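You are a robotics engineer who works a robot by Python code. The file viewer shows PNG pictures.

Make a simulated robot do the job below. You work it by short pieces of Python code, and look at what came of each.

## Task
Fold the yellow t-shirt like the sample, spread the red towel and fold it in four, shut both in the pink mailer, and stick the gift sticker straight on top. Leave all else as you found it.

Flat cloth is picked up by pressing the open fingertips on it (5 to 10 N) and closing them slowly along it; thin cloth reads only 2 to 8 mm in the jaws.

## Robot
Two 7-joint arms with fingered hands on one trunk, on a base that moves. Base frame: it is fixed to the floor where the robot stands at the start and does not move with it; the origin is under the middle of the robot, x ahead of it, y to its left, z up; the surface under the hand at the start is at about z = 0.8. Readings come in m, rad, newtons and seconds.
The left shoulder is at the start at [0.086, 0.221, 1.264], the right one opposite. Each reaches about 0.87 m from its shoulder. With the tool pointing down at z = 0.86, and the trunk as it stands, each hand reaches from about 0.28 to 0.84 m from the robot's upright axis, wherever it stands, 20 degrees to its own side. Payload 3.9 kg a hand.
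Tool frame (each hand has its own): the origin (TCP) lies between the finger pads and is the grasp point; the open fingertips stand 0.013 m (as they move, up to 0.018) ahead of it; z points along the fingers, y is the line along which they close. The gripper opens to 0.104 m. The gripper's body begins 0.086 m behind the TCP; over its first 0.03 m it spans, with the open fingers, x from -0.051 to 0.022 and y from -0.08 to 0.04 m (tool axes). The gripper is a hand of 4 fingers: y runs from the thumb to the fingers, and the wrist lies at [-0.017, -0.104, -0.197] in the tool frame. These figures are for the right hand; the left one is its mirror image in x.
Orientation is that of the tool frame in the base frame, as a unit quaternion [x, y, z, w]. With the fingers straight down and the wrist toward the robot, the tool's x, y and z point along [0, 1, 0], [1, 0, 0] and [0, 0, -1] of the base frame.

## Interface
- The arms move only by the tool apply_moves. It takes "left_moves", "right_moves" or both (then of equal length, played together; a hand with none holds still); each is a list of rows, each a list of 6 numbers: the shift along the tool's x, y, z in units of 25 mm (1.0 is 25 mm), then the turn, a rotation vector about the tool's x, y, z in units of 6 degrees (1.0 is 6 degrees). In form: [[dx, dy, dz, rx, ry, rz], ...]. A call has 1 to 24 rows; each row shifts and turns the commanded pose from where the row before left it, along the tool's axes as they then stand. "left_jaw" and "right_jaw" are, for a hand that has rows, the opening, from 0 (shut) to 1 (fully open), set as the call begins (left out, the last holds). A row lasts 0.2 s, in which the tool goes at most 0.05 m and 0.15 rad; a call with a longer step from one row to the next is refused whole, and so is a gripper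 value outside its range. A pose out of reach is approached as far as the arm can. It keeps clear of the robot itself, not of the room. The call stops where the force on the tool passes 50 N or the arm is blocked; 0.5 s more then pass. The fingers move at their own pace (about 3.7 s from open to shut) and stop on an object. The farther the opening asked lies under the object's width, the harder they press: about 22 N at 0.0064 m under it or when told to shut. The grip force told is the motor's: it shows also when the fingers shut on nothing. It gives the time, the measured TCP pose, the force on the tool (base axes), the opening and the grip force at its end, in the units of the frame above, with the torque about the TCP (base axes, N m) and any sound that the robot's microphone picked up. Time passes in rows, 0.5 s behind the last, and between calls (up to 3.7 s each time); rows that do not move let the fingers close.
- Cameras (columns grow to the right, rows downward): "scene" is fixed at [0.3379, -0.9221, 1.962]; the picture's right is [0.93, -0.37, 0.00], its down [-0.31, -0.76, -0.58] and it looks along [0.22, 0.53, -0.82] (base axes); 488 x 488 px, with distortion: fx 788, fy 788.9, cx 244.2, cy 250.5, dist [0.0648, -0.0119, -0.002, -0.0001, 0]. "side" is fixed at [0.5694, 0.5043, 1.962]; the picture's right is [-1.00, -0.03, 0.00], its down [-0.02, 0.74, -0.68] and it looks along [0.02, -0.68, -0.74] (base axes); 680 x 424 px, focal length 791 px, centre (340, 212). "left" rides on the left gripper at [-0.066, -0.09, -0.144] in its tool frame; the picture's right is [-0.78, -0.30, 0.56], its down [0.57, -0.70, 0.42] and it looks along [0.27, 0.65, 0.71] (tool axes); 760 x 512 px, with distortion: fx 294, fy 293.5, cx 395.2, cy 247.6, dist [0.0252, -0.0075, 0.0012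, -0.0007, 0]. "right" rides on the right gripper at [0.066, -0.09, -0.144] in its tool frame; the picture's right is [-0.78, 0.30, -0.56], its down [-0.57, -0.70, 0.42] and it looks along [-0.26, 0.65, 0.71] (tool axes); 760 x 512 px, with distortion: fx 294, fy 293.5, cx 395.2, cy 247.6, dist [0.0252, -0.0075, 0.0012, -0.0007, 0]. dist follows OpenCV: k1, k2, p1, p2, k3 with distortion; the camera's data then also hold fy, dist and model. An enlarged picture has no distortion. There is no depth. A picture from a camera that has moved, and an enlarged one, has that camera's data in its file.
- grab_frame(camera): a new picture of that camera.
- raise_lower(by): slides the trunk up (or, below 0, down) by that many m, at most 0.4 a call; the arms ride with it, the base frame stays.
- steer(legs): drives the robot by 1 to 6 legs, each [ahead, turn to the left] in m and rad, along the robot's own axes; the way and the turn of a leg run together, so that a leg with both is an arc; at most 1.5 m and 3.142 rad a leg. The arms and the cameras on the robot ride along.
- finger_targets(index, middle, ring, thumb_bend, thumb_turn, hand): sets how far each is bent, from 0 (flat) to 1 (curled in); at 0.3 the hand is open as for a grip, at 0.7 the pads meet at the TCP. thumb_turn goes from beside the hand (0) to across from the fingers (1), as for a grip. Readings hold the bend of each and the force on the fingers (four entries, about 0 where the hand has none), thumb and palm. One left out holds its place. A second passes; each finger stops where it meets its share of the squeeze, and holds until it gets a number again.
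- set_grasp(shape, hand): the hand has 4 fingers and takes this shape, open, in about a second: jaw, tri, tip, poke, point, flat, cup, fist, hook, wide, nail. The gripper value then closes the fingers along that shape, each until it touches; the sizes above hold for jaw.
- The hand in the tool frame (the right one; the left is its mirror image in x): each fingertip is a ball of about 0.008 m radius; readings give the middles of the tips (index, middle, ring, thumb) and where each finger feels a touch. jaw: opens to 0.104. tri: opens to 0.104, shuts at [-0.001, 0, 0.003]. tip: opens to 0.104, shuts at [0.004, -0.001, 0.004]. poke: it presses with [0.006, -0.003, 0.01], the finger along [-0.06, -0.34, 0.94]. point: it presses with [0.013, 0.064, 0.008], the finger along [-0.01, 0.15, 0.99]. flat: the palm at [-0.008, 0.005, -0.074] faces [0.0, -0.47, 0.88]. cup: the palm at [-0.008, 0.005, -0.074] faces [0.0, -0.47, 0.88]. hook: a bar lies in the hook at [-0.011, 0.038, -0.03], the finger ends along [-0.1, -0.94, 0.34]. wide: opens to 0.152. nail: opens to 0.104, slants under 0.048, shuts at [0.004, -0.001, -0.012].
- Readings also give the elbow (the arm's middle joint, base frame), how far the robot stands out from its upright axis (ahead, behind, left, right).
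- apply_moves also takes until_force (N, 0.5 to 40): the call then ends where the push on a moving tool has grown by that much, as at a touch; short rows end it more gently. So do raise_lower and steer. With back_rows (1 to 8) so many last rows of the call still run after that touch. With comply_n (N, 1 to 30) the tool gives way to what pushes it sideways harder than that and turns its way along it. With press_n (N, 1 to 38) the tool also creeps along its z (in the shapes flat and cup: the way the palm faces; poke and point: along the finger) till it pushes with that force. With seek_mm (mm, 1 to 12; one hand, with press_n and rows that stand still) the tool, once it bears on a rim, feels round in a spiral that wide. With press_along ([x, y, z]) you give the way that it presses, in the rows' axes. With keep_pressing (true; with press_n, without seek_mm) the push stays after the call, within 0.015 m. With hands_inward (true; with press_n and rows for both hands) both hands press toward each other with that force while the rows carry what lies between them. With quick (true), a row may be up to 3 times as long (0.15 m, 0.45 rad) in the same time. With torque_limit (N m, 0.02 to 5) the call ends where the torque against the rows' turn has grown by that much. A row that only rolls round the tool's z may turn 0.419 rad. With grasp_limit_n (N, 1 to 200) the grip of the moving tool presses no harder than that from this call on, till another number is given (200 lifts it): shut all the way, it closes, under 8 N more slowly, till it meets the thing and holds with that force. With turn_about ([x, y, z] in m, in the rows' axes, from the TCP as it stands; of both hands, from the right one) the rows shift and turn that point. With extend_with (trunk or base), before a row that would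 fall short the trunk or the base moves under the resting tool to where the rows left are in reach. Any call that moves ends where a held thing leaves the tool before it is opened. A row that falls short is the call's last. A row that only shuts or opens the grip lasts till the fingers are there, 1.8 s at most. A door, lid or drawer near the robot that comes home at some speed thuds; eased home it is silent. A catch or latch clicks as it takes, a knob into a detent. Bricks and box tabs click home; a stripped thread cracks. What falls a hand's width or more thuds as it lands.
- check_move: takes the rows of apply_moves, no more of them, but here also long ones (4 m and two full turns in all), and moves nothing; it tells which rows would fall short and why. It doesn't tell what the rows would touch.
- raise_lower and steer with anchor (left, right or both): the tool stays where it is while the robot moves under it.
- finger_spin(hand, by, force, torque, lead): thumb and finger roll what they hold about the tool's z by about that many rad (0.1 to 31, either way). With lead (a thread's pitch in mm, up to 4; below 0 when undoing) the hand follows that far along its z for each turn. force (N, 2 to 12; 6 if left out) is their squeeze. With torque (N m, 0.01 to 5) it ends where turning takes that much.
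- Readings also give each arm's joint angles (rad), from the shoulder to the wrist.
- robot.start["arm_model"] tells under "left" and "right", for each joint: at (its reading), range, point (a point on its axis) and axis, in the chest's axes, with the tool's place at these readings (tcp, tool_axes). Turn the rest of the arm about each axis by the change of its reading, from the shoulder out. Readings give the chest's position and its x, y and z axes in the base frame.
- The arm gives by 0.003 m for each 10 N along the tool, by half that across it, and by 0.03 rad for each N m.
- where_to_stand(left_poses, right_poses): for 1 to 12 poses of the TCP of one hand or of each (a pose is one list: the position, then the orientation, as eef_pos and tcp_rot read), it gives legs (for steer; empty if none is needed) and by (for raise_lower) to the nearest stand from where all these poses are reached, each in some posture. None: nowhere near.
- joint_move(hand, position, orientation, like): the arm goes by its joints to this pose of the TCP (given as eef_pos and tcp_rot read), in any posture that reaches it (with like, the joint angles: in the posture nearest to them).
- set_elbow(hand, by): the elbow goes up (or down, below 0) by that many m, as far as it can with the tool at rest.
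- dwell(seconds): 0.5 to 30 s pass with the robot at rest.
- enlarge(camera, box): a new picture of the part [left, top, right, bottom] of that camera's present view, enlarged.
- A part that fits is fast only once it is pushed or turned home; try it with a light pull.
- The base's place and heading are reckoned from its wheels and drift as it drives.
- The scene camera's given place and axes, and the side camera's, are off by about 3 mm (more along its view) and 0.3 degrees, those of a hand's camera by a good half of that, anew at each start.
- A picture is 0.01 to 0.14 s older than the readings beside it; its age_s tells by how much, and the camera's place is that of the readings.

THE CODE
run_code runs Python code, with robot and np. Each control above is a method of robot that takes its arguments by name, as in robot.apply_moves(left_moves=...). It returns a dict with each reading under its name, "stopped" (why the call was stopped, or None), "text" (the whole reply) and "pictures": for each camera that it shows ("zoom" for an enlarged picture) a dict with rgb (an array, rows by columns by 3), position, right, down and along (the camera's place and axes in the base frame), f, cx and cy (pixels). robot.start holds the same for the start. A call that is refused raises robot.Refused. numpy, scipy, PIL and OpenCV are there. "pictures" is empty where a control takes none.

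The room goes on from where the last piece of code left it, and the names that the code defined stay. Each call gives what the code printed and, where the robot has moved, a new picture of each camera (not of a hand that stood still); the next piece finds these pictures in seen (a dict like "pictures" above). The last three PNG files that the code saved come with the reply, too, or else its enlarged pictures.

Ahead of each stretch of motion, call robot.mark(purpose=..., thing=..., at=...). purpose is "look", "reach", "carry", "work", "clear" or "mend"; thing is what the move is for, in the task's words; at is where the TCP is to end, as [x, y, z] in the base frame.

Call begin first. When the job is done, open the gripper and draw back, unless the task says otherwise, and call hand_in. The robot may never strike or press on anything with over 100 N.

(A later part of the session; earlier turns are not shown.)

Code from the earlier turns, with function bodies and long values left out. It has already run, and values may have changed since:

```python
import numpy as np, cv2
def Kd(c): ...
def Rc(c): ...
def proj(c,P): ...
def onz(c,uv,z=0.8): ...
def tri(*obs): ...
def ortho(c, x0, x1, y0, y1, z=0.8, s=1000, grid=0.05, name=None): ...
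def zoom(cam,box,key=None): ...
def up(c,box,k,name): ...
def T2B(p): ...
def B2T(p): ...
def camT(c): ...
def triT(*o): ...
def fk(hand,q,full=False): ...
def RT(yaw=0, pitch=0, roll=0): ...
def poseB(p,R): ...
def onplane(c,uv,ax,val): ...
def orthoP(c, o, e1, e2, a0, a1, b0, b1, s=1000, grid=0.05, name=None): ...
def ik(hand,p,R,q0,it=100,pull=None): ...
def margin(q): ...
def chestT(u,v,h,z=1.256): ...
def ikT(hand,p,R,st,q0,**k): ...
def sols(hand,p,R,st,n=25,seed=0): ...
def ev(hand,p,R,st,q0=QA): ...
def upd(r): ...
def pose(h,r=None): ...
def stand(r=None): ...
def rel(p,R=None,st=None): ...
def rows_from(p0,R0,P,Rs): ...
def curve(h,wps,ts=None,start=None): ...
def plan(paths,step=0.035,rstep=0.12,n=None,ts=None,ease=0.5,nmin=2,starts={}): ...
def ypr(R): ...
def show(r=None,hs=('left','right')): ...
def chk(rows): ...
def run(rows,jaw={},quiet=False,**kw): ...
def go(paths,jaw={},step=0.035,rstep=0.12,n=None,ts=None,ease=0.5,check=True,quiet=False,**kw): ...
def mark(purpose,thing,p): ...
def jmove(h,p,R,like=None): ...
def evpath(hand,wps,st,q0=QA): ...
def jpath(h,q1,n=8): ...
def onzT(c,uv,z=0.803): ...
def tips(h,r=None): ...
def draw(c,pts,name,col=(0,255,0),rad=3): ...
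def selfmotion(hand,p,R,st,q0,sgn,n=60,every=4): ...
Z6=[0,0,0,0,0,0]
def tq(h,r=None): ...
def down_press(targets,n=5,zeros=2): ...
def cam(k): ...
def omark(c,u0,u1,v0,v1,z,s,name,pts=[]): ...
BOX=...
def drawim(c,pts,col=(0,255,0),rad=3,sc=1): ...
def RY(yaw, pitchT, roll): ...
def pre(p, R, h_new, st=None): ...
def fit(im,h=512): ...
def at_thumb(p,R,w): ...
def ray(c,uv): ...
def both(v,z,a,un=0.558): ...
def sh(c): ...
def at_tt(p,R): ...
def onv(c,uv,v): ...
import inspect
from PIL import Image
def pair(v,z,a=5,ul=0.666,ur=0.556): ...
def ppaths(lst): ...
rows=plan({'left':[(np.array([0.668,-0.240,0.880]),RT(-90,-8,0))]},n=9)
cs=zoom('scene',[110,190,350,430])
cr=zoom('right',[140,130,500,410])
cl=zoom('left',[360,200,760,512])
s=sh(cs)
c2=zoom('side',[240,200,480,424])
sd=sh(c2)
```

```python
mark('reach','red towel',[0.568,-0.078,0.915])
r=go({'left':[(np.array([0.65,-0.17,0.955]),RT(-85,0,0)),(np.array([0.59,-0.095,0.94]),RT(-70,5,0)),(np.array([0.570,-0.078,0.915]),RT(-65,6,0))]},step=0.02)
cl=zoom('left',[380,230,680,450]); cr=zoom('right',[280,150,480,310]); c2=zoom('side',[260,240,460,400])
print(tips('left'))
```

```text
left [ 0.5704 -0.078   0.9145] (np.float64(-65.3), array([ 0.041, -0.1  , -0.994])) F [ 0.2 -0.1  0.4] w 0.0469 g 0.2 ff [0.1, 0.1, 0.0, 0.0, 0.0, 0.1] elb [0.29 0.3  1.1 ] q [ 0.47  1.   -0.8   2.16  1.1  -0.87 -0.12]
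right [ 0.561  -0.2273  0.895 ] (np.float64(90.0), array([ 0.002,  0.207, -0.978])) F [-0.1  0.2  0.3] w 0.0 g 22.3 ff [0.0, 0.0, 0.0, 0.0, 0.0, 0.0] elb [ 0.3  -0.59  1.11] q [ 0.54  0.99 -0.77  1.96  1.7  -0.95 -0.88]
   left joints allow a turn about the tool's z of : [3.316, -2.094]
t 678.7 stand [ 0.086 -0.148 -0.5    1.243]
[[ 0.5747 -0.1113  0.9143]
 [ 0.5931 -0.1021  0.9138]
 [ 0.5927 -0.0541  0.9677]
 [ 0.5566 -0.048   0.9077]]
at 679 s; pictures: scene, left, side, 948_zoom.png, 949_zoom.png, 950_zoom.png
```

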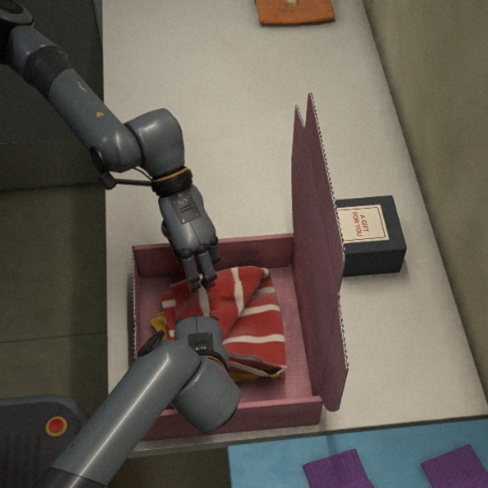

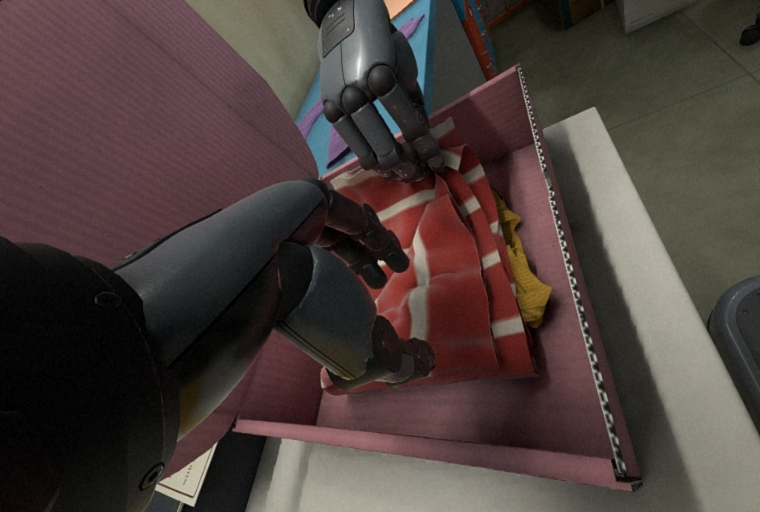

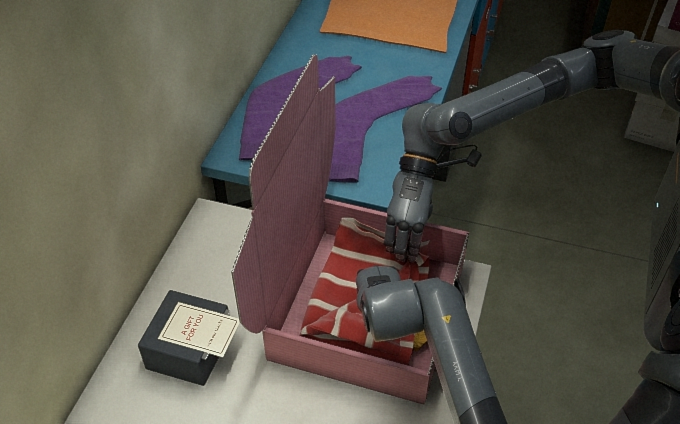

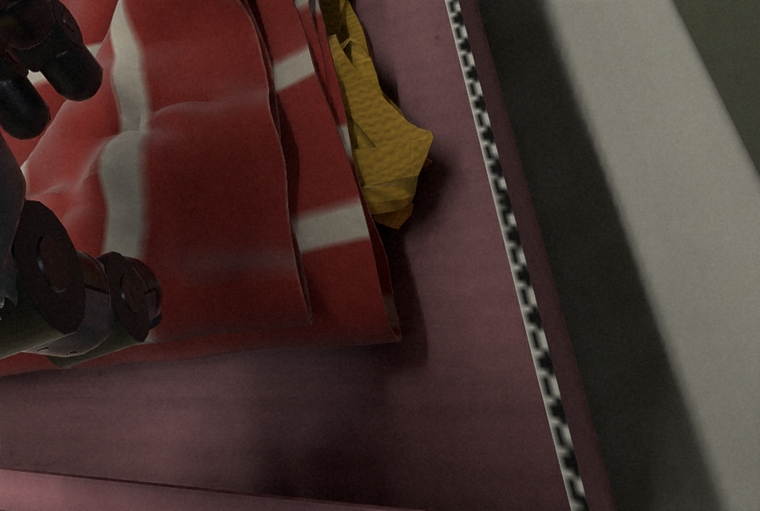

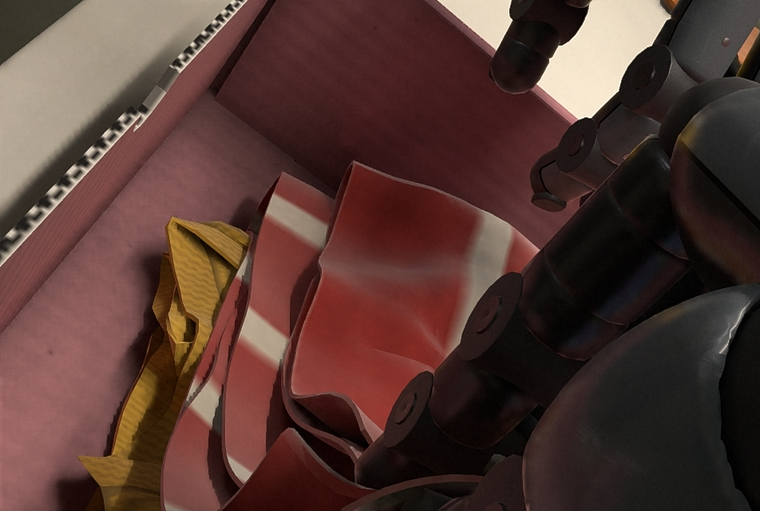

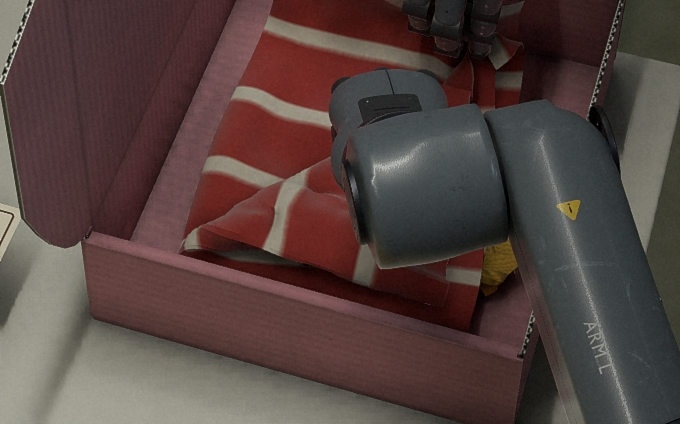

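```python
sd=sh(c2)
print('corner',triT((cl,(312,325)),(cr,(353,162))), triT((cl,(312,325)),(cr,(353,162)),(sd,(447,305))))
print('near fold',triT((cl,(400,342)),(cr,(281,172))), triT((cl,(400,342)),(cr,(281,172)),(sd,(470,332))))
print('base stripe5 hem',triT((cl,(362,220)),(cr,(268,208))), triT((cl,(362,220)),(cr,(268,208)),(sd,(479,279))))
print('base stripe6 hem',triT((cl,(311,62)),(cr,(242,322))))
print('end edge kink',triT((cl,(296,245)),(cr,(320,262))))
print('tube stripe',triT((sd,(363,284)),(cr,(497,218))))
print('thumb seen',triT((cl,(140,290)),(cr,(517,70))), tips('left')[3])
print('box FL inner floor', onzT(cr,(216,97),0.803))
c=cam('left')
print('rim', [np.round(onzT(c,uv,0.888)[0],3) for uv in [(630,488),(616,460),(240,420),(236,431),(520,67)]])
```

```text
corner (array([ 0.5342, -0.0572,  0.8434]), [0.0021, 0.0021]) (array([ 0.5334, -0.0579,  0.8442]), [0.0028, 0.0017, 0.0013])
near fold (array([ 0.5168, -0.0573,  0.8212]), [0.002, 0.002]) (array([ 0.5165, -0.0576,  0.8217]), [0.0023, 0.0018, 0.0007])
base stripe5 hem (array([ 0.5197, -0.0908,  0.8298]), [0.0032, 0.0032]) (array([ 0.5194, -0.0914,  0.8304]), [0.0034, 0.003, 0.0007])
base stripe6 hem (array([ 0.5293, -0.1483,  0.8346]), [0.0031, 0.0031])
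end edge kink (array([ 0.5445, -0.0875,  0.8219]), [0.0024, 0.0024])
tube stripe (array([ 0.5853, -0.0501,  0.8571]), [0.001, 0.001])
thumb seen (array([ 0.5542, -0.0513,  0.9057]), [0.0005, 0.0005]) [ 0.5566 -0.048   0.9077]
box FL inner floor [[ 0.4796 -0.0165  0.803 ]]
rim [array([ 0.479, -0.007,  0.888]), array([ 0.481, -0.014,  0.888]), array([ 0.747, -0.012,  0.888]), array([ 0.747, -0.004,  0.888]), array([ 0.481, -0.312,  0.888])]
at 679 s; pictures: none, as the robot has not moved
```

```python
cr=zoom('right',[340,60,540,230]); cl2=zoom('left',[260,220,460,410])
pL,RL=pose('left')
from PIL import ImageDraw
def overlay_tool(c,p,R,name,ys=np.arange(-0.08,0.081,0.02),zs=np.arange(-0.10,0.011,0.02),x=0.0):
    im=Image.fromarray(c['rgb']).convert('RGB'); d=ImageDraw.Draw(im)
    for y in ys:
        for z in zs:
            P=p+R@np.array([x,y,z]); uv=np.ravel(proj(c,T2B(P)))
            d.ellipse([uv[0]-2,uv[1]-2,uv[0]+2,uv[1]+2],fill=(0,255,0)); d.text((uv[0]+3,uv[1]),f'{y*100:.0f},{z*100:.0f}',fill=(255,255,0))
    im.save(name)
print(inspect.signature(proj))
overlay_tool(cr,pL+np.array([-0.002,-0.003,-0.002]),RL,'ov.png')
```

```text
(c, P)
at 679 s; pictures: ov.png
```

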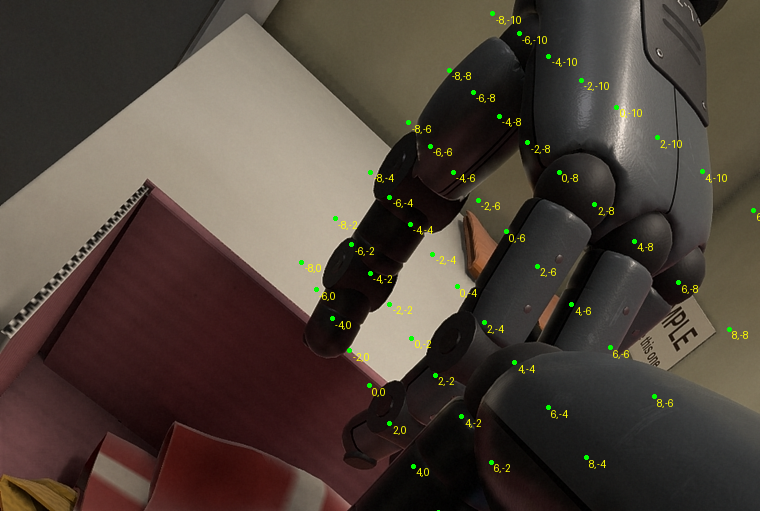

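```python
Rg=RT(-48,3,0)
dvec=Rg[:,1]; print(dvec)
th=np.array([0.542,-0.041,0.843])
off=RL.T@(tips('left')[3]-pL); print(off)
pg=th-Rg@off; print(pg)
mark('reach','red towel',pg.tolist())
r=go({'left':[(pg+np.array([0.002,-0.003,0.035]),Rg),(pg,Rg)]},step=0.009)
print(tips('left'))
cl=zoom('left',[340,220,600,420]); cr=zoom('right',[300,130,500,290]); c2=zoom('side',[260,240,460,400])
```

```text
[ 0.6682 -0.7421  0.0523]
[ 0.     -0.0336  0.0032]
[ 0.5643 -0.0658  0.848 ]
left [ 0.5644 -0.0658  0.8485] (np.float64(-48.0), array([ 0.044, -0.035, -0.998])) F [ 0.3 -0.2  0.4] w 0.0469 g 0.1 ff [0.0, 0.0, 0.0, 0.0, 0.1, 0.1] elb [0.25 0.28 1.06] q [ 0.3   0.89 -0.86  2.11  0.61 -0.86  0.26]
right [ 0.561  -0.2274  0.895 ] (np.float64(90.0), array([ 0.002,  0.207, -0.978])) F [ 0.1 -0.1  0.4] w 0.0 g 21.9 ff [0.1, 0.1, 0.0, 0.0, 0.0, 0.0] elb [ 0.3  -0.59  1.11] q [ 0.54  0.99 -0.77  1.96  1.7  -0.95 -0.88]
   left joints allow a turn about the tool's z of : [3.665, -2.094]
t 682.2 stand [ 0.086 -0.148 -0.5    1.243]
[[ 0.5783 -0.0962  0.8465]
 [ 0.5933 -0.082   0.8463]
 [ 0.5799 -0.0389  0.9027]
 [ 0.5421 -0.0409  0.8434]]
at 682 s; pictures: scene, left, side, 957_zoom.png, 958_zoom.png, 959_zoom.png
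```

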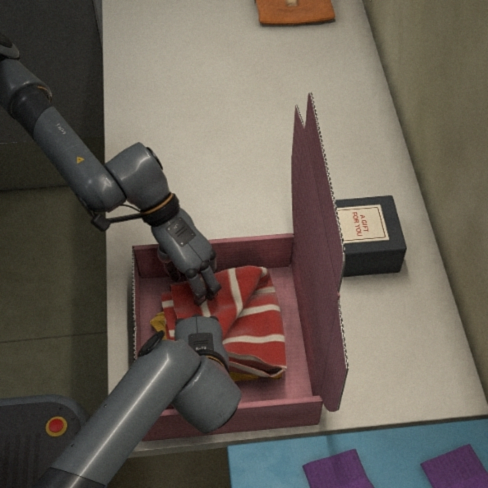

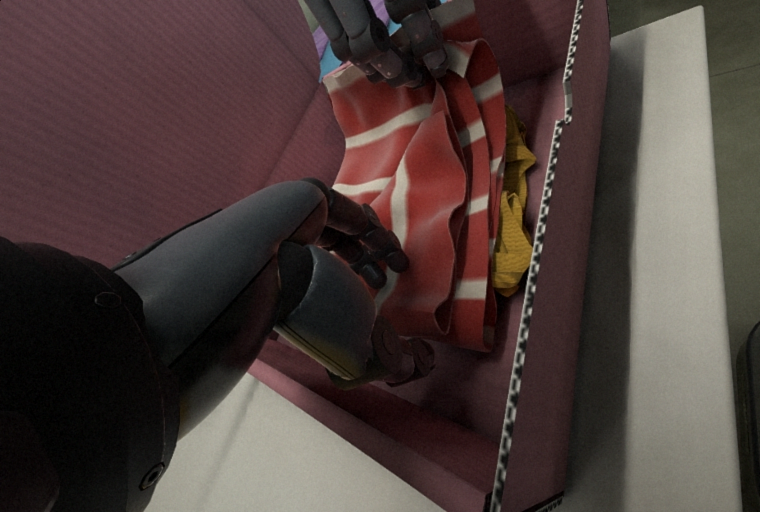

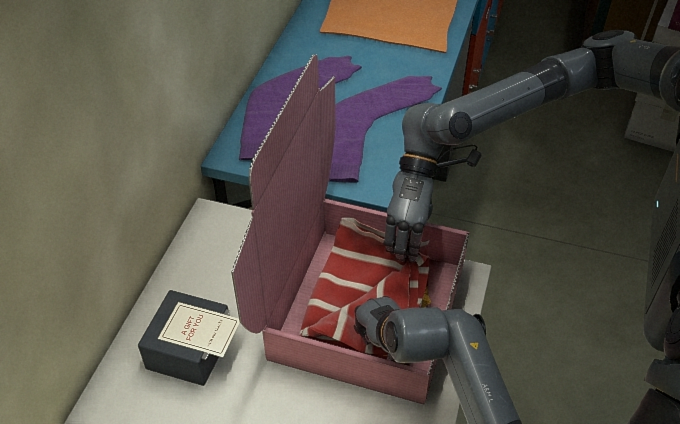

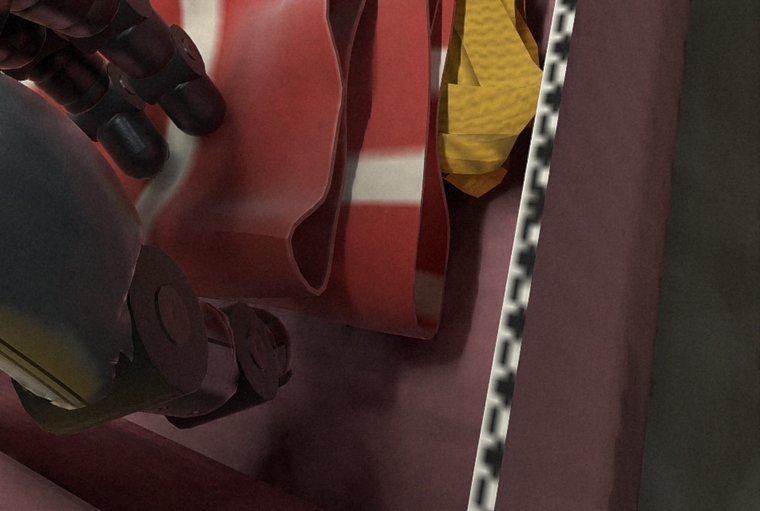

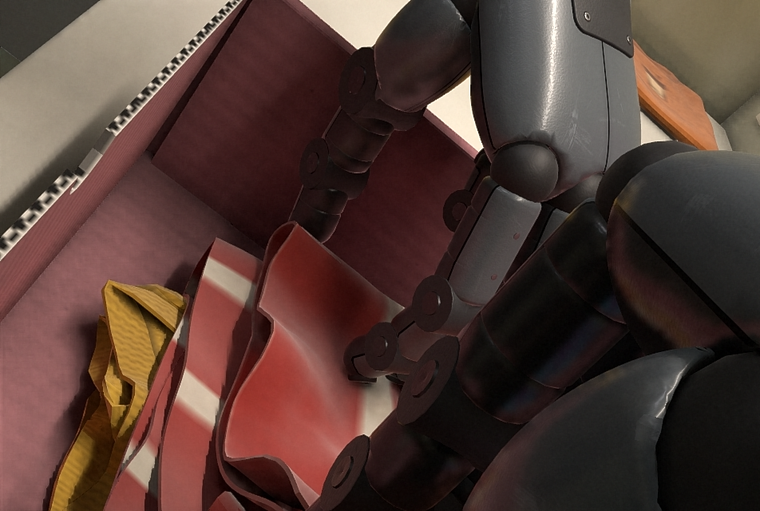

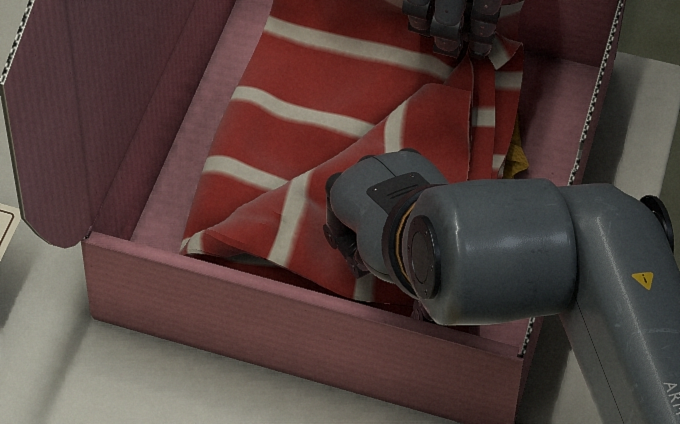

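```python
print('corner',triT((cl,(320,293)),(cr,(293,221))))
print('tube top',triT((cl,(289,240)),(cr,(266,248))))
print('kink',triT((cl,(325,200)),(cr,(272,320))))
print('near fold',triT((cl,(432,338)),(cr,(217,238))))
print('stripe5 hem',triT((cl,(421,178)),(cr,(207,268))))
print('index tip',triT((cl,(195,108)),(cr,(362,362))),tips('left')[0])
```

```text
corner (array([ 0.5315, -0.0571,  0.8444]), [0.0007, 0.0007])
tube top (array([ 0.5355, -0.0682,  0.8407]), [0.0072, 0.0072])
kink (array([ 0.5468, -0.0825,  0.8237]), [0.0011, 0.0011])
near fold (array([ 0.5157, -0.0571,  0.8197]), [0.0004, 0.0004])
stripe5 hem (array([ 0.5189, -0.0891,  0.8305]), [0.0025, 0.0025])
index tip (array([ 0.5775, -0.0962,  0.8437]), [0.0032, 0.0032]) [ 0.5783 -0.0962  0.8465]
at 682 s; pictures: none, as the robot has not moved
```

```python
p0,R0=pose('left')
R1=RT(-48,7,0)
p1=p0+np.array([0.001,-0.001,-0.003])
r=go({'left':[(p1,R1)]},n=2,quiet=True)
d=np.array([dvec[0],dvec[1],0]); d/=np.linalg.norm(d)
p2=p1+0.016*d+np.array([0,0,0.004])
rows=plan({'left':[(p2,R1)]},n=8,ease=0)
rows={'left':list(rows['left'])+[Z6]*2}
r=run(rows,jaw={'left':0.0})
cl=zoom('left',[340,200,600,400])
mark('work','red towel',(p2+np.array([0.004,-0.006,0.04])).tolist())
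r=go({'left':[(p2+np.array([0.004,-0.006,0.04]),R1)]},step=0.012)
cl2=zoom('left',[340,180,640,420]); cr=zoom('right',[300,120,520,300])
```

```text
left [ 0.5761 -0.0785  0.85  ] (np.float64(-48.1), array([ 0.082, -0.092, -0.992])) F [0.2 0.2 0.5] w 0.0 g 22.1 ff [0.0, 0.0, 0.0, 0.0, 0.0, 0.0] elb [0.25 0.27 1.05] q [ 0.29  0.86 -0.86  2.08  0.59 -0.79  0.24]
right [ 0.561  -0.2274  0.895 ] (np.float64(90.0), array([ 0.002,  0.207, -0.978])) F [0.1 0.  0.2] w 0.0 g 22.2 ff [0.0, 0.1, 0.1, 0.0, 0.0, 0.0] elb [ 0.3  -0.59  1.11] q [ 0.54  0.99 -0.77  1.96  1.7  -0.95 -0.88]
   left_mean force : [0.16, 0.12, 0.49]
   right_mean force : [0.16, -0.03, 0.35]
   left joints allow a turn about the tool's z of : [3.665, -1.92]
t 685.5 stand [ 0.086 -0.148 -0.5    1.243]
left [ 0.5798 -0.0846  0.8891] (np.float64(-47.5), array([ 0.083, -0.091, -0.992])) F [ 0.3 -0.   0.3] w 0.0 g 22.3 ff [0.1, 0.0, 0.1, 0.1, 0.1, 0.0] elb [0.26 0.28 1.06] q [ 0.34  0.87 -0.82  2.15  0.62 -0.88  0.29]
right [ 0.561  -0.2275  0.895 ] (np.float64(90.0), array([ 0.002,  0.207, -0.978])) F [0.1 0.  0.3] w 0.0 g 22.0 ff [0.0, 0.1, 0.0, 0.0, 0.1, 0.0] elb [ 0.3  -0.59  1.11] q [ 0.54  0.99 -0.77  1.96  1.7  -0.95 -0.88]
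   left joints allow a turn about the tool's z of : [3.665, -1.92]
t 686.9 stand [ 0.086 -0.148 -0.5    1.243]
at 687 s; pictures: scene, left, side, 964_zoom.png, 967_zoom.png, 968_zoom.png
```

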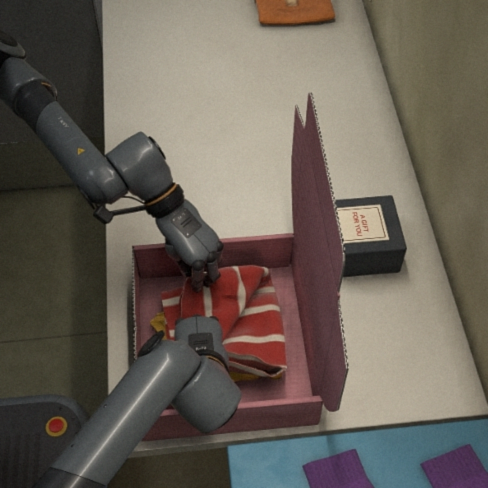

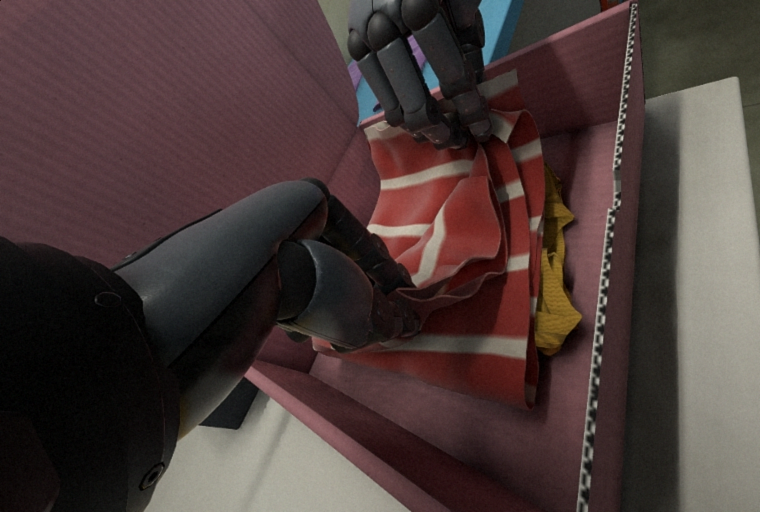

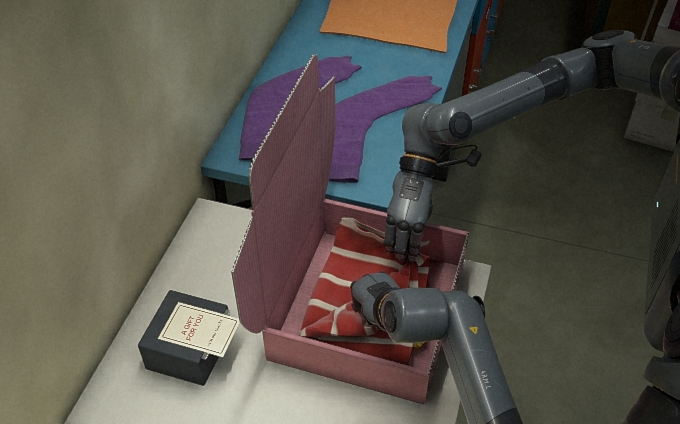

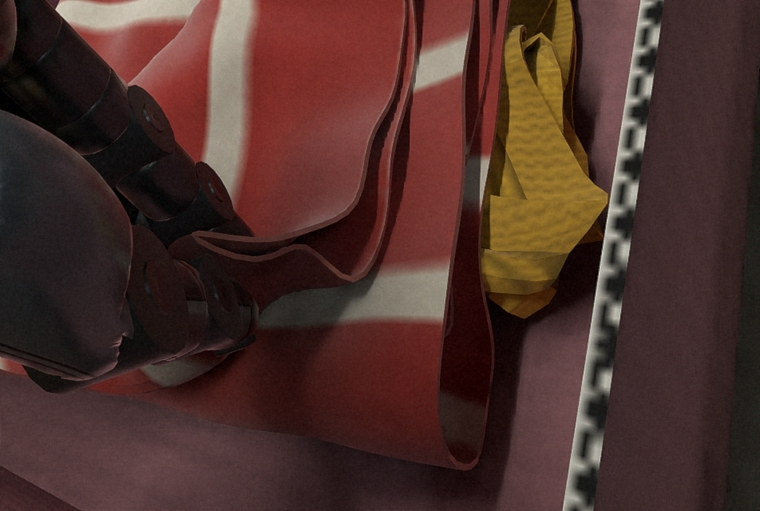

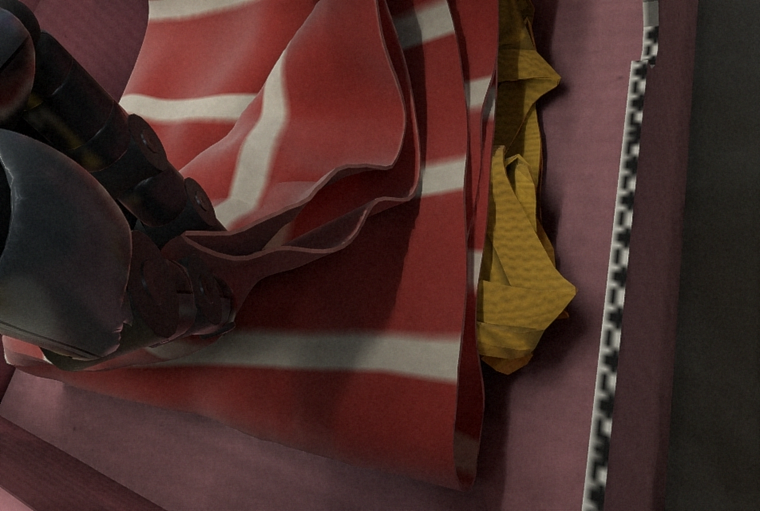

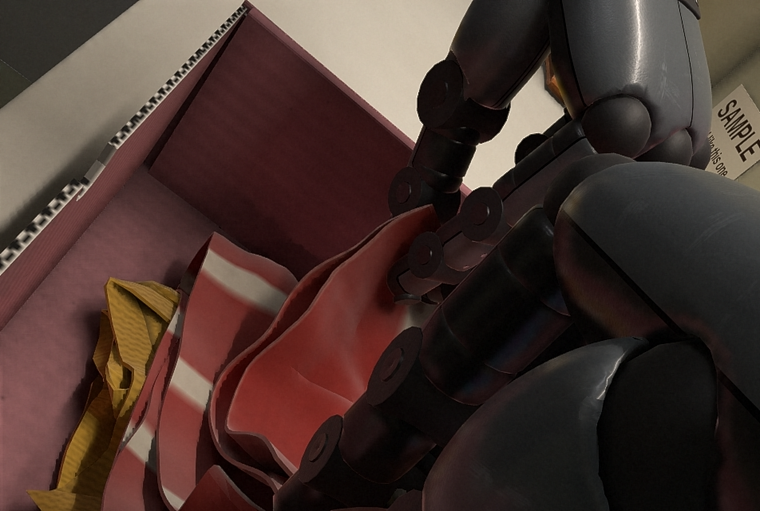

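```python
mark('work','red towel',[0.677,-0.248,0.892])
r=go({'left':[(np.array([0.605,-0.118,0.922]),RT(-55,6,0)),(np.array([0.642,-0.17,0.928]),RT(-65,5,0)),(np.array([0.667,-0.213,0.908]),RT(-73,4,0)),(np.array([0.677,-0.248,0.892]),RT(-76,3,0))]},step=0.014)
cs=zoom('scene',[110,200,350,440]); c2=zoom('side',[260,190,490,410]); cr=zoom('right',[260,150,640,500])
```

```text
left [ 0.6763 -0.2479  0.892 ] (np.float64(-76.3), array([ 0.01 , -0.047, -0.999])) F [-0.1  0.1  0.3] w 0.0 g 22.1 ff [0.0, 0.1, 0.0, 0.0, 0.0, 0.1] elb [0.42 0.12 1.1 ] q [ 0.95  0.38 -1.    1.38  1.23 -0.95 -0.37]
right [ 0.561  -0.2275  0.8949] (np.float64(90.0), array([ 0.002,  0.207, -0.978])) F [ 0.3 -0.1  0.4] w 0.0 g 22.1 ff [0.1, 0.0, 0.0, 0.1, 0.0, 0.0] elb [ 0.3  -0.59  1.11] q [ 0.54  0.99 -0.77  1.96  1.7  -0.96 -0.88]
   left joints allow a turn about the tool's z of : [0.873, -1.222]
t 691.3 stand [ 0.086 -0.148 -0.5    1.242]
at 691 s; pictures: scene, left, side, 972_zoom.png, 973_zoom.png, 974_zoom.png
```

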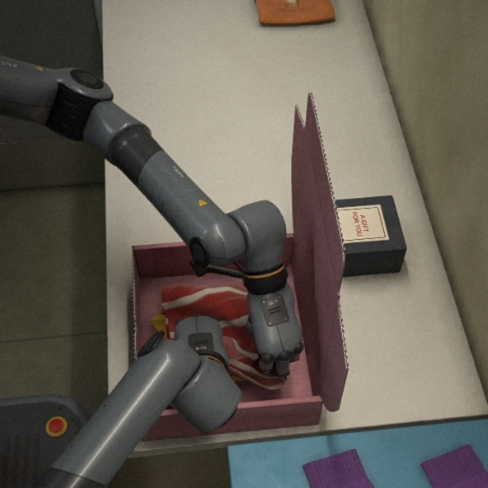

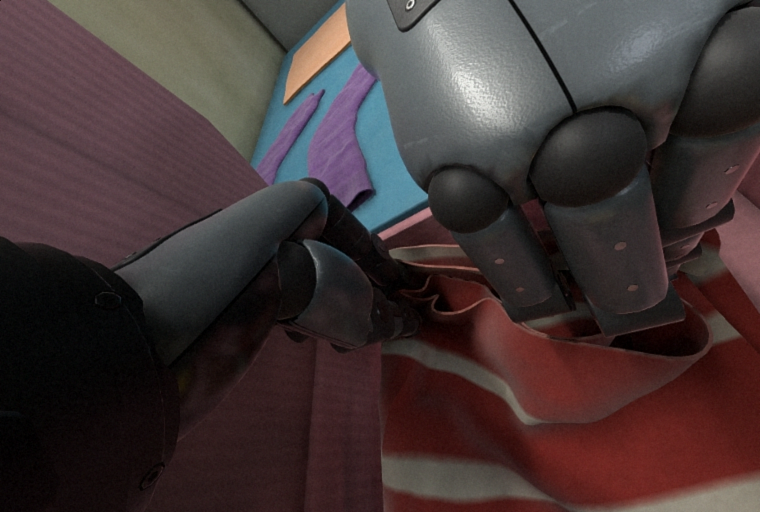

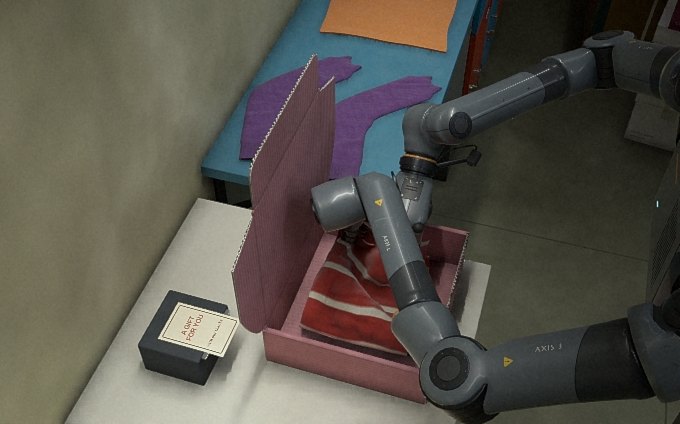

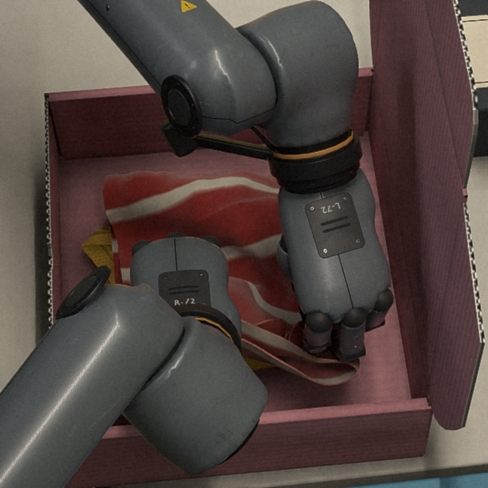

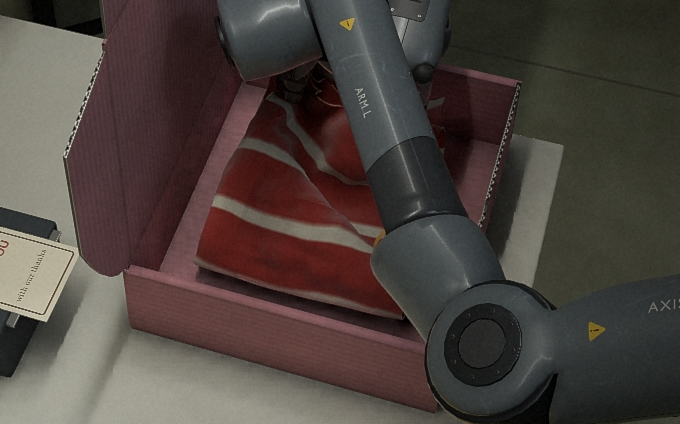

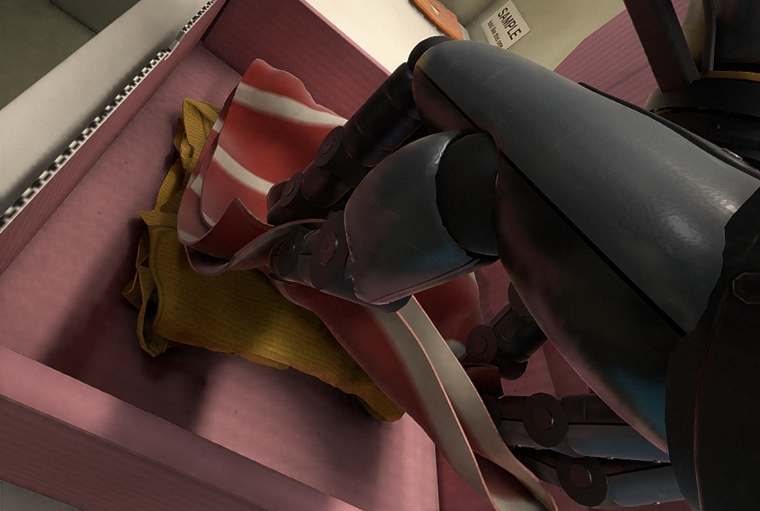

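```python
mark('clear','red towel',[0.548,-0.25,0.975])
rows=plan({'right':[(np.array([0.560,-0.242,0.902]),RT(90,8,0))]},n=7,ease=0)
r=run(rows,jaw={'right':0.38},quiet=True)
print(tips('right'))
r=go({'right':[(np.array([0.558,-0.252,0.93]),RT(90,8,0)),(np.array([0.548,-0.262,0.975]),RT(90,8,0))]},step=0.013)
cs=zoom('scene',[110,200,350,440]); cl=zoom('left',[360,180,760,512]); cr=zoom('right',[240,200,600,480])
```

```text
[[ 0.5514 -0.2156  0.9026]
 [ 0.572  -0.2145  0.9021]
 [ 0.5925 -0.2162  0.9057]
 [ 0.5614 -0.2716  0.8948]]
left [ 0.6764 -0.248   0.8918] (np.float64(-76.3), array([ 0.01 , -0.047, -0.999])) F [ 0.3 -0.   0.3] w 0.0 g 22.3 ff [0.0, 0.0, 0.1, 0.0, 0.0, 0.0] elb [0.42 0.12 1.1 ] q [ 0.95  0.38 -1.    1.38  1.23 -0.95 -0.38]
right [ 0.5472 -0.2612  0.9751] (np.float64(89.9), array([ 0.003,  0.143, -0.99 ])) F [0.1 0.  0.4] w 0.039 g 0.0 ff [0.0, 0.0, 0.0, 0.0, 0.0, 0.0] elb [ 0.29 -0.62  1.16] q [ 0.56  1.17 -0.63  2.13  1.79 -1.06 -0.76]
   right joints allow a turn about the tool's z of : [2.269, -2.793]
t 695.3 stand [ 0.086 -0.148 -0.5    1.242]
at 695 s; pictures: scene, right, side, 979_zoom.png, 980_zoom.png, 981_zoom.png
```

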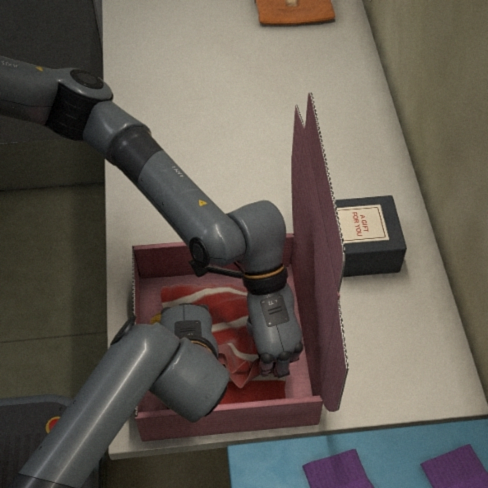

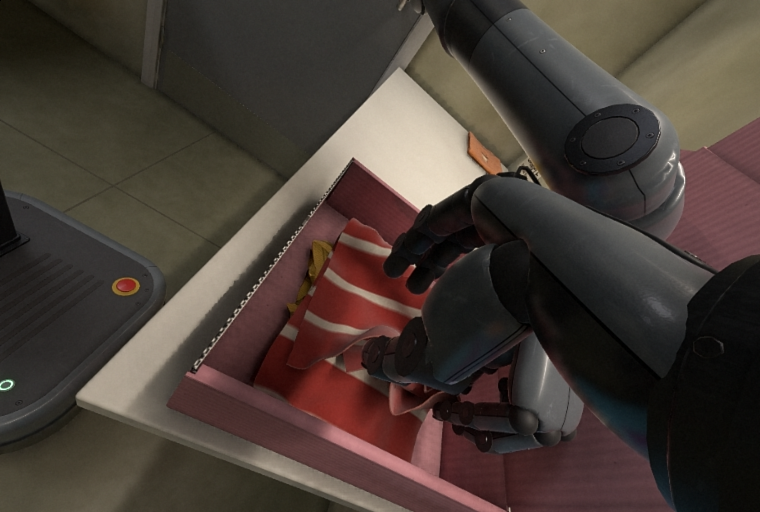

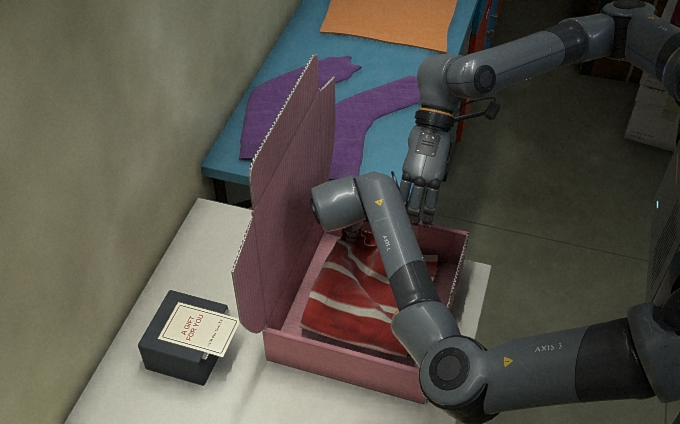

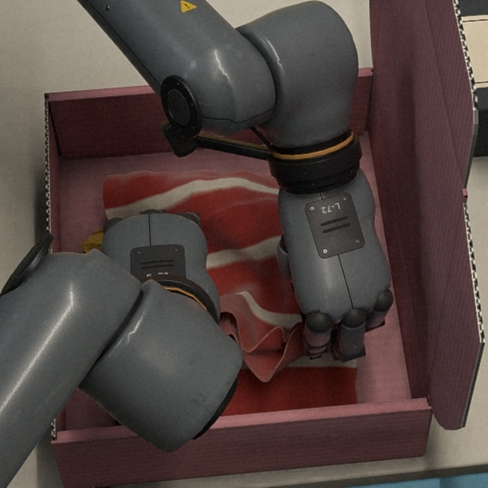

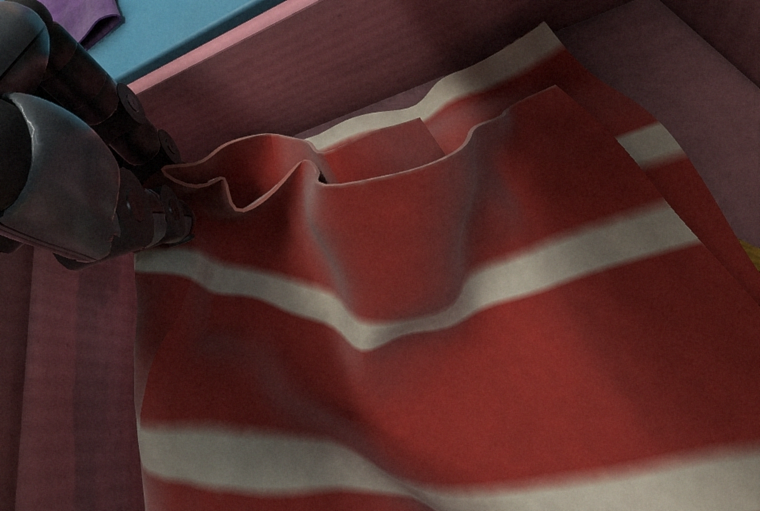

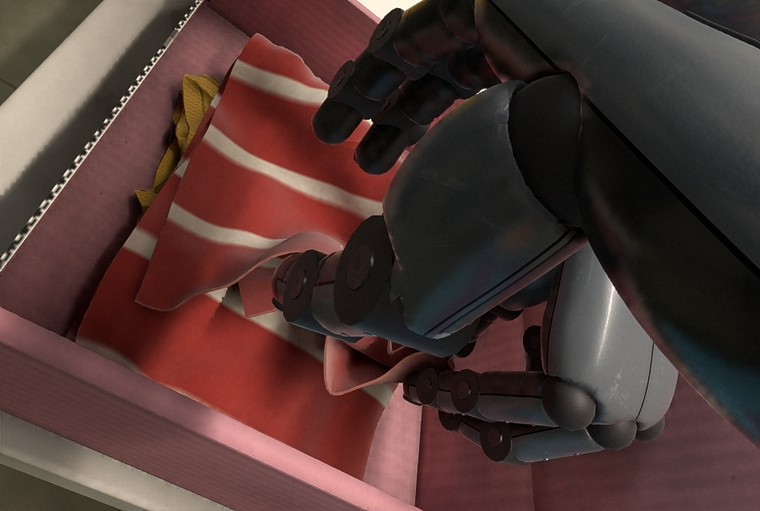

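```python
s=sh(cs)
print('outer red near',triT((cl,(556,85)),(cr,(135,302))))
print('inner red near',triT((cl,(420,118)),(cr,(245,316))))
print('white near',triT((cl,(545,22)),(cr,(77,337))))
print('outer stripe7 hem',triT((cl,(685,222)),(cr,(171,212))))
print('white stripe1 hem',triT((cl,(672,138)),(cr,(130,237))))
print('near fold',triT((s,(104,179)),(cr,(256,34))))
print('inner loop',triT((s,(266,381)),(cr,(331,393))))
c2=zoom('side',[260,190,490,410]); sd=sh(c2)
print('far fold',[np.round(onzT(sd,(196,262),z)[0],3) for z in (0.83,0.845)])
print('white far edge',onzT(s,(357,400),0.83),onzT(cr,(362,478),0.83),onzT(cr,(362,478),0.815))
print('red far corner tip',np.round(onv(cl,(163,168),-0.255),3))
```

```text
outer red near (array([ 0.5359, -0.2642,  0.8356]), [0.0013, 0.0013])
inner red near (array([ 0.5813, -0.2564,  0.8619]), [0.0015, 0.0015])
white near (array([ 0.5232, -0.2897,  0.8354]), [0.0043, 0.0043])
outer stripe7 hem (array([ 0.5308, -0.2113,  0.8309]), [0.0008, 0.0008])
white stripe1 hem (array([ 0.5189, -0.2358,  0.8313]), [0.0014, 0.0014])
near fold (array([ 0.5183, -0.0759,  0.8574]), [0.0002, 0.0002])
inner loop (array([ 0.6297, -0.2741,  0.8717]), [0.0014, 0.0014])
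far fold [array([ 0.712, -0.073,  0.83 ]), array([ 0.708, -0.064,  0.845])]
white far edge [[ 0.6989 -0.2794  0.83  ]] [[ 0.6868 -0.2856  0.83  ]] [[ 0.698 -0.281  0.815]]
red far corner tip [ 0.67  -0.255  0.899]
at 695 s; pictures: 983_zoom.png
```

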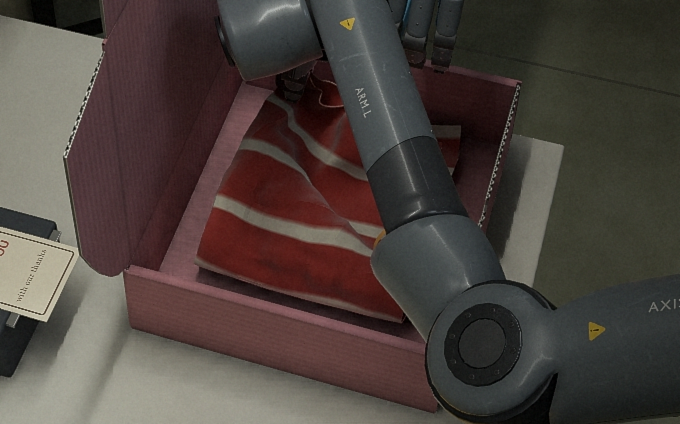

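```python
cl=zoom('left',[420,215,680,390]); cr=zoom('right',[290,290,490,440]); cs=zoom('scene',[205,330,295,410])
```

```text
at 695 s; pictures: 984_zoom.png, 985_zoom.png, 986_zoom.png
```

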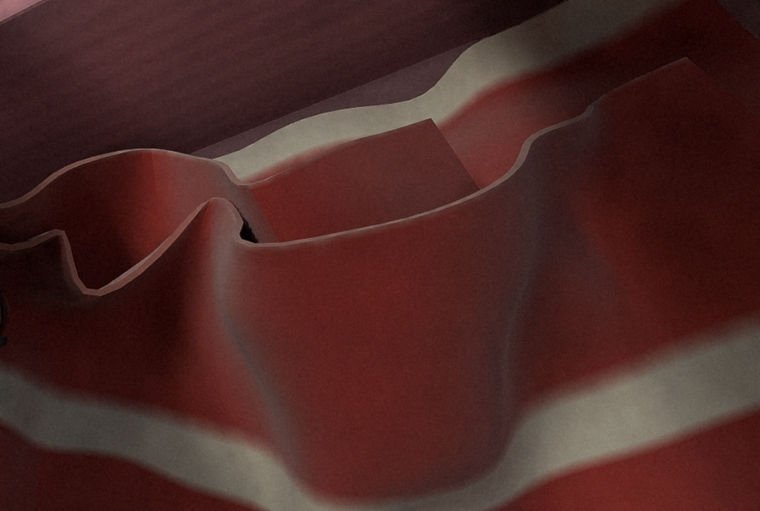

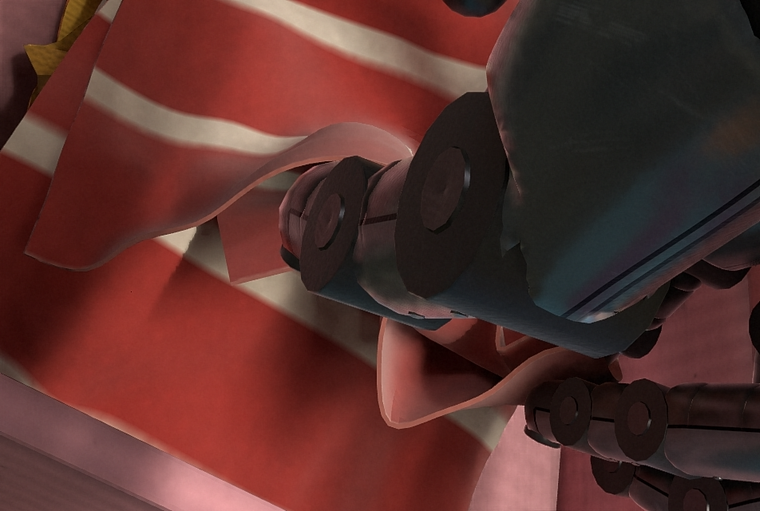

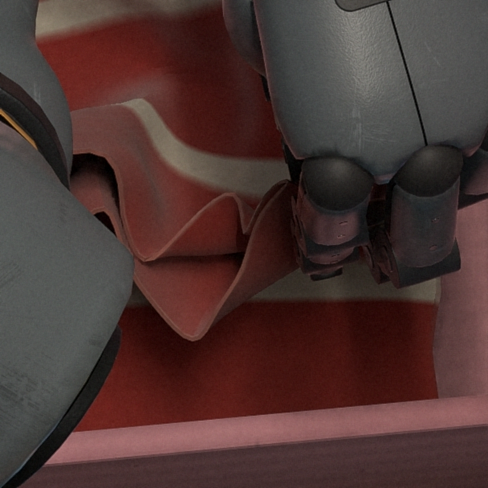

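```python
s=sh(cs)
def dens(pl,n=12):
    pl=np.array(pl,float); return np.concatenate([np.linspace(pl[i],pl[i+1],n,endpoint=False) for i in range(len(pl)-1)]+[pl[-1:]])
def match(c1,pts,c2,pl):
    D=dens(pl)
    for uv in pts:
        res=[(triT((c1,uv),(c2,tuple(q)))) for q in D]
        e=np.array([r_[1][0] for r_ in res]); 
        idx=[i for i in range(len(e)) if e[i]<0.002 and (i==0 or e[i]<=e[i-1]) and (i==len(e)-1 or e[i]<e[i+1])]
        print(uv,[(np.round(res[i][0],3).tolist(),tuple(np.round(D[i]).astype(int).tolist())) for i in idx])
oL=[(686,58),(590,104),(530,140),(480,192),(400,222),(300,243),(245,243),(215,200),(160,258),(92,293),(65,235)]
print('outer vs right'); match(cl,oL[:6],cr,[(26,255),(90,268),(150,240),(215,212),(262,175),(310,162),(340,160),(400,160)])
print('outer vs scene'); match(cl,oL[4:],s,[(75,153),(105,158),(118,195),(125,240),(143,260),(175,243),(205,205),(232,195),(243,230),(265,200),(288,180)])
iL=[(431,119),(330,150),(245,183),(215,160),(150,149),(80,163),(30,198)]
print('inner vs scene'); match(cl,iL[1:],s,[(80,205),(95,210),(110,240),(135,280),(190,338),(215,320),(245,265),(255,220),(288,182)])
print('inner corner',triT((cl,(431,119)),(cr,(233,283))))
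print('apex',triT((cr,(392,428)),(s,(192,338))))
```

```text
outer vs right
(686, 58) [([0.538, -0.264, 0.838], (37, 257))]
(590, 104) [([0.558, -0.253, 0.854], (150, 240))]
(530, 140) [([0.573, -0.236, 0.885], (278, 171))]
(480, 192) [([0.582, -0.229, 0.889], (322, 161))]
(400, 222) [([0.594, -0.225, 0.897], (380, 160))]
(300, 243) []
outer vs scene
(400, 222) []
(300, 243) [([0.609, -0.228, 0.893], (102, 158)), ([0.609, -0.229, 0.891], (107, 164)), ([0.61, -0.23, 0.889], (109, 170)), ([0.61, -0.231, 0.887], (112, 176)), ([0.611, -0.232, 0.883], (115, 186)), ([0.611, -0.233, 0.881], (117, 192)), ([0.613, -0.24, 0.865], (125, 240))]
(245, 243) [([0.623, -0.244, 0.864], (159, 252))]
(215, 200) [([0.623, -0.25, 0.875], (162, 250))]
(160, 258) [([0.636, -0.24, 0.879], (202, 208))]
(92, 293) [([0.652, -0.24, 0.875], (260, 208))]
(65, 235) [([0.65, -0.247, 0.888], (258, 210))]
inner vs scene
(330, 150) [([0.6, -0.242, 0.893], (80, 205))]
(245, 183) [([0.619, -0.257, 0.863], (149, 294))]
(215, 160) [([0.623, -0.264, 0.864], (167, 314))]
(150, 149) [([0.635, -0.27, 0.868], (211, 323))]
(80, 163) [([0.645, -0.262, 0.886], (245, 265))]
(30, 198) [([0.651, -0.252, 0.898], (263, 210))]
inner corner (array([ 0.5818, -0.2566,  0.8622]), [0.001, 0.001])
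apex (array([ 0.6288, -0.2756,  0.8744]), [0.0012, 0.0012])
at 695 s; pictures: none, as the robot has not moved
```

```python
from scipy.spatial.transform import Rotation as Rot
def Rv(deg): return Rot.from_euler('y',deg,degrees=True).as_matrix()
def Ru(deg): return Rot.from_euler('x',deg,degrees=True).as_matrix()
def Rz(deg): return Rot.from_euler('z',deg,degrees=True).as_matrix()
Rp=Rv(-15)@RT(78,7,0); print(np.round(Rp,2))
pin=np.array([0.588,-0.250,0.860])
pp=pin-Rp@np.array([0.004,0,0.004]); print(pp)
pre=pp+np.array([-0.010,-0.008,0.04])
rows=plan({'right':[(pre,Rp),(pp,Rp)]},step=0.012)
print(chk(rows))
```

```text
[[-0.94  0.17  0.28]
 [ 0.21  0.97  0.12]
 [-0.25  0.17 -0.95]]
[ 0.5907 -0.2513  0.8648]
every row is in reach
at 695 s; pictures: scene, side
```

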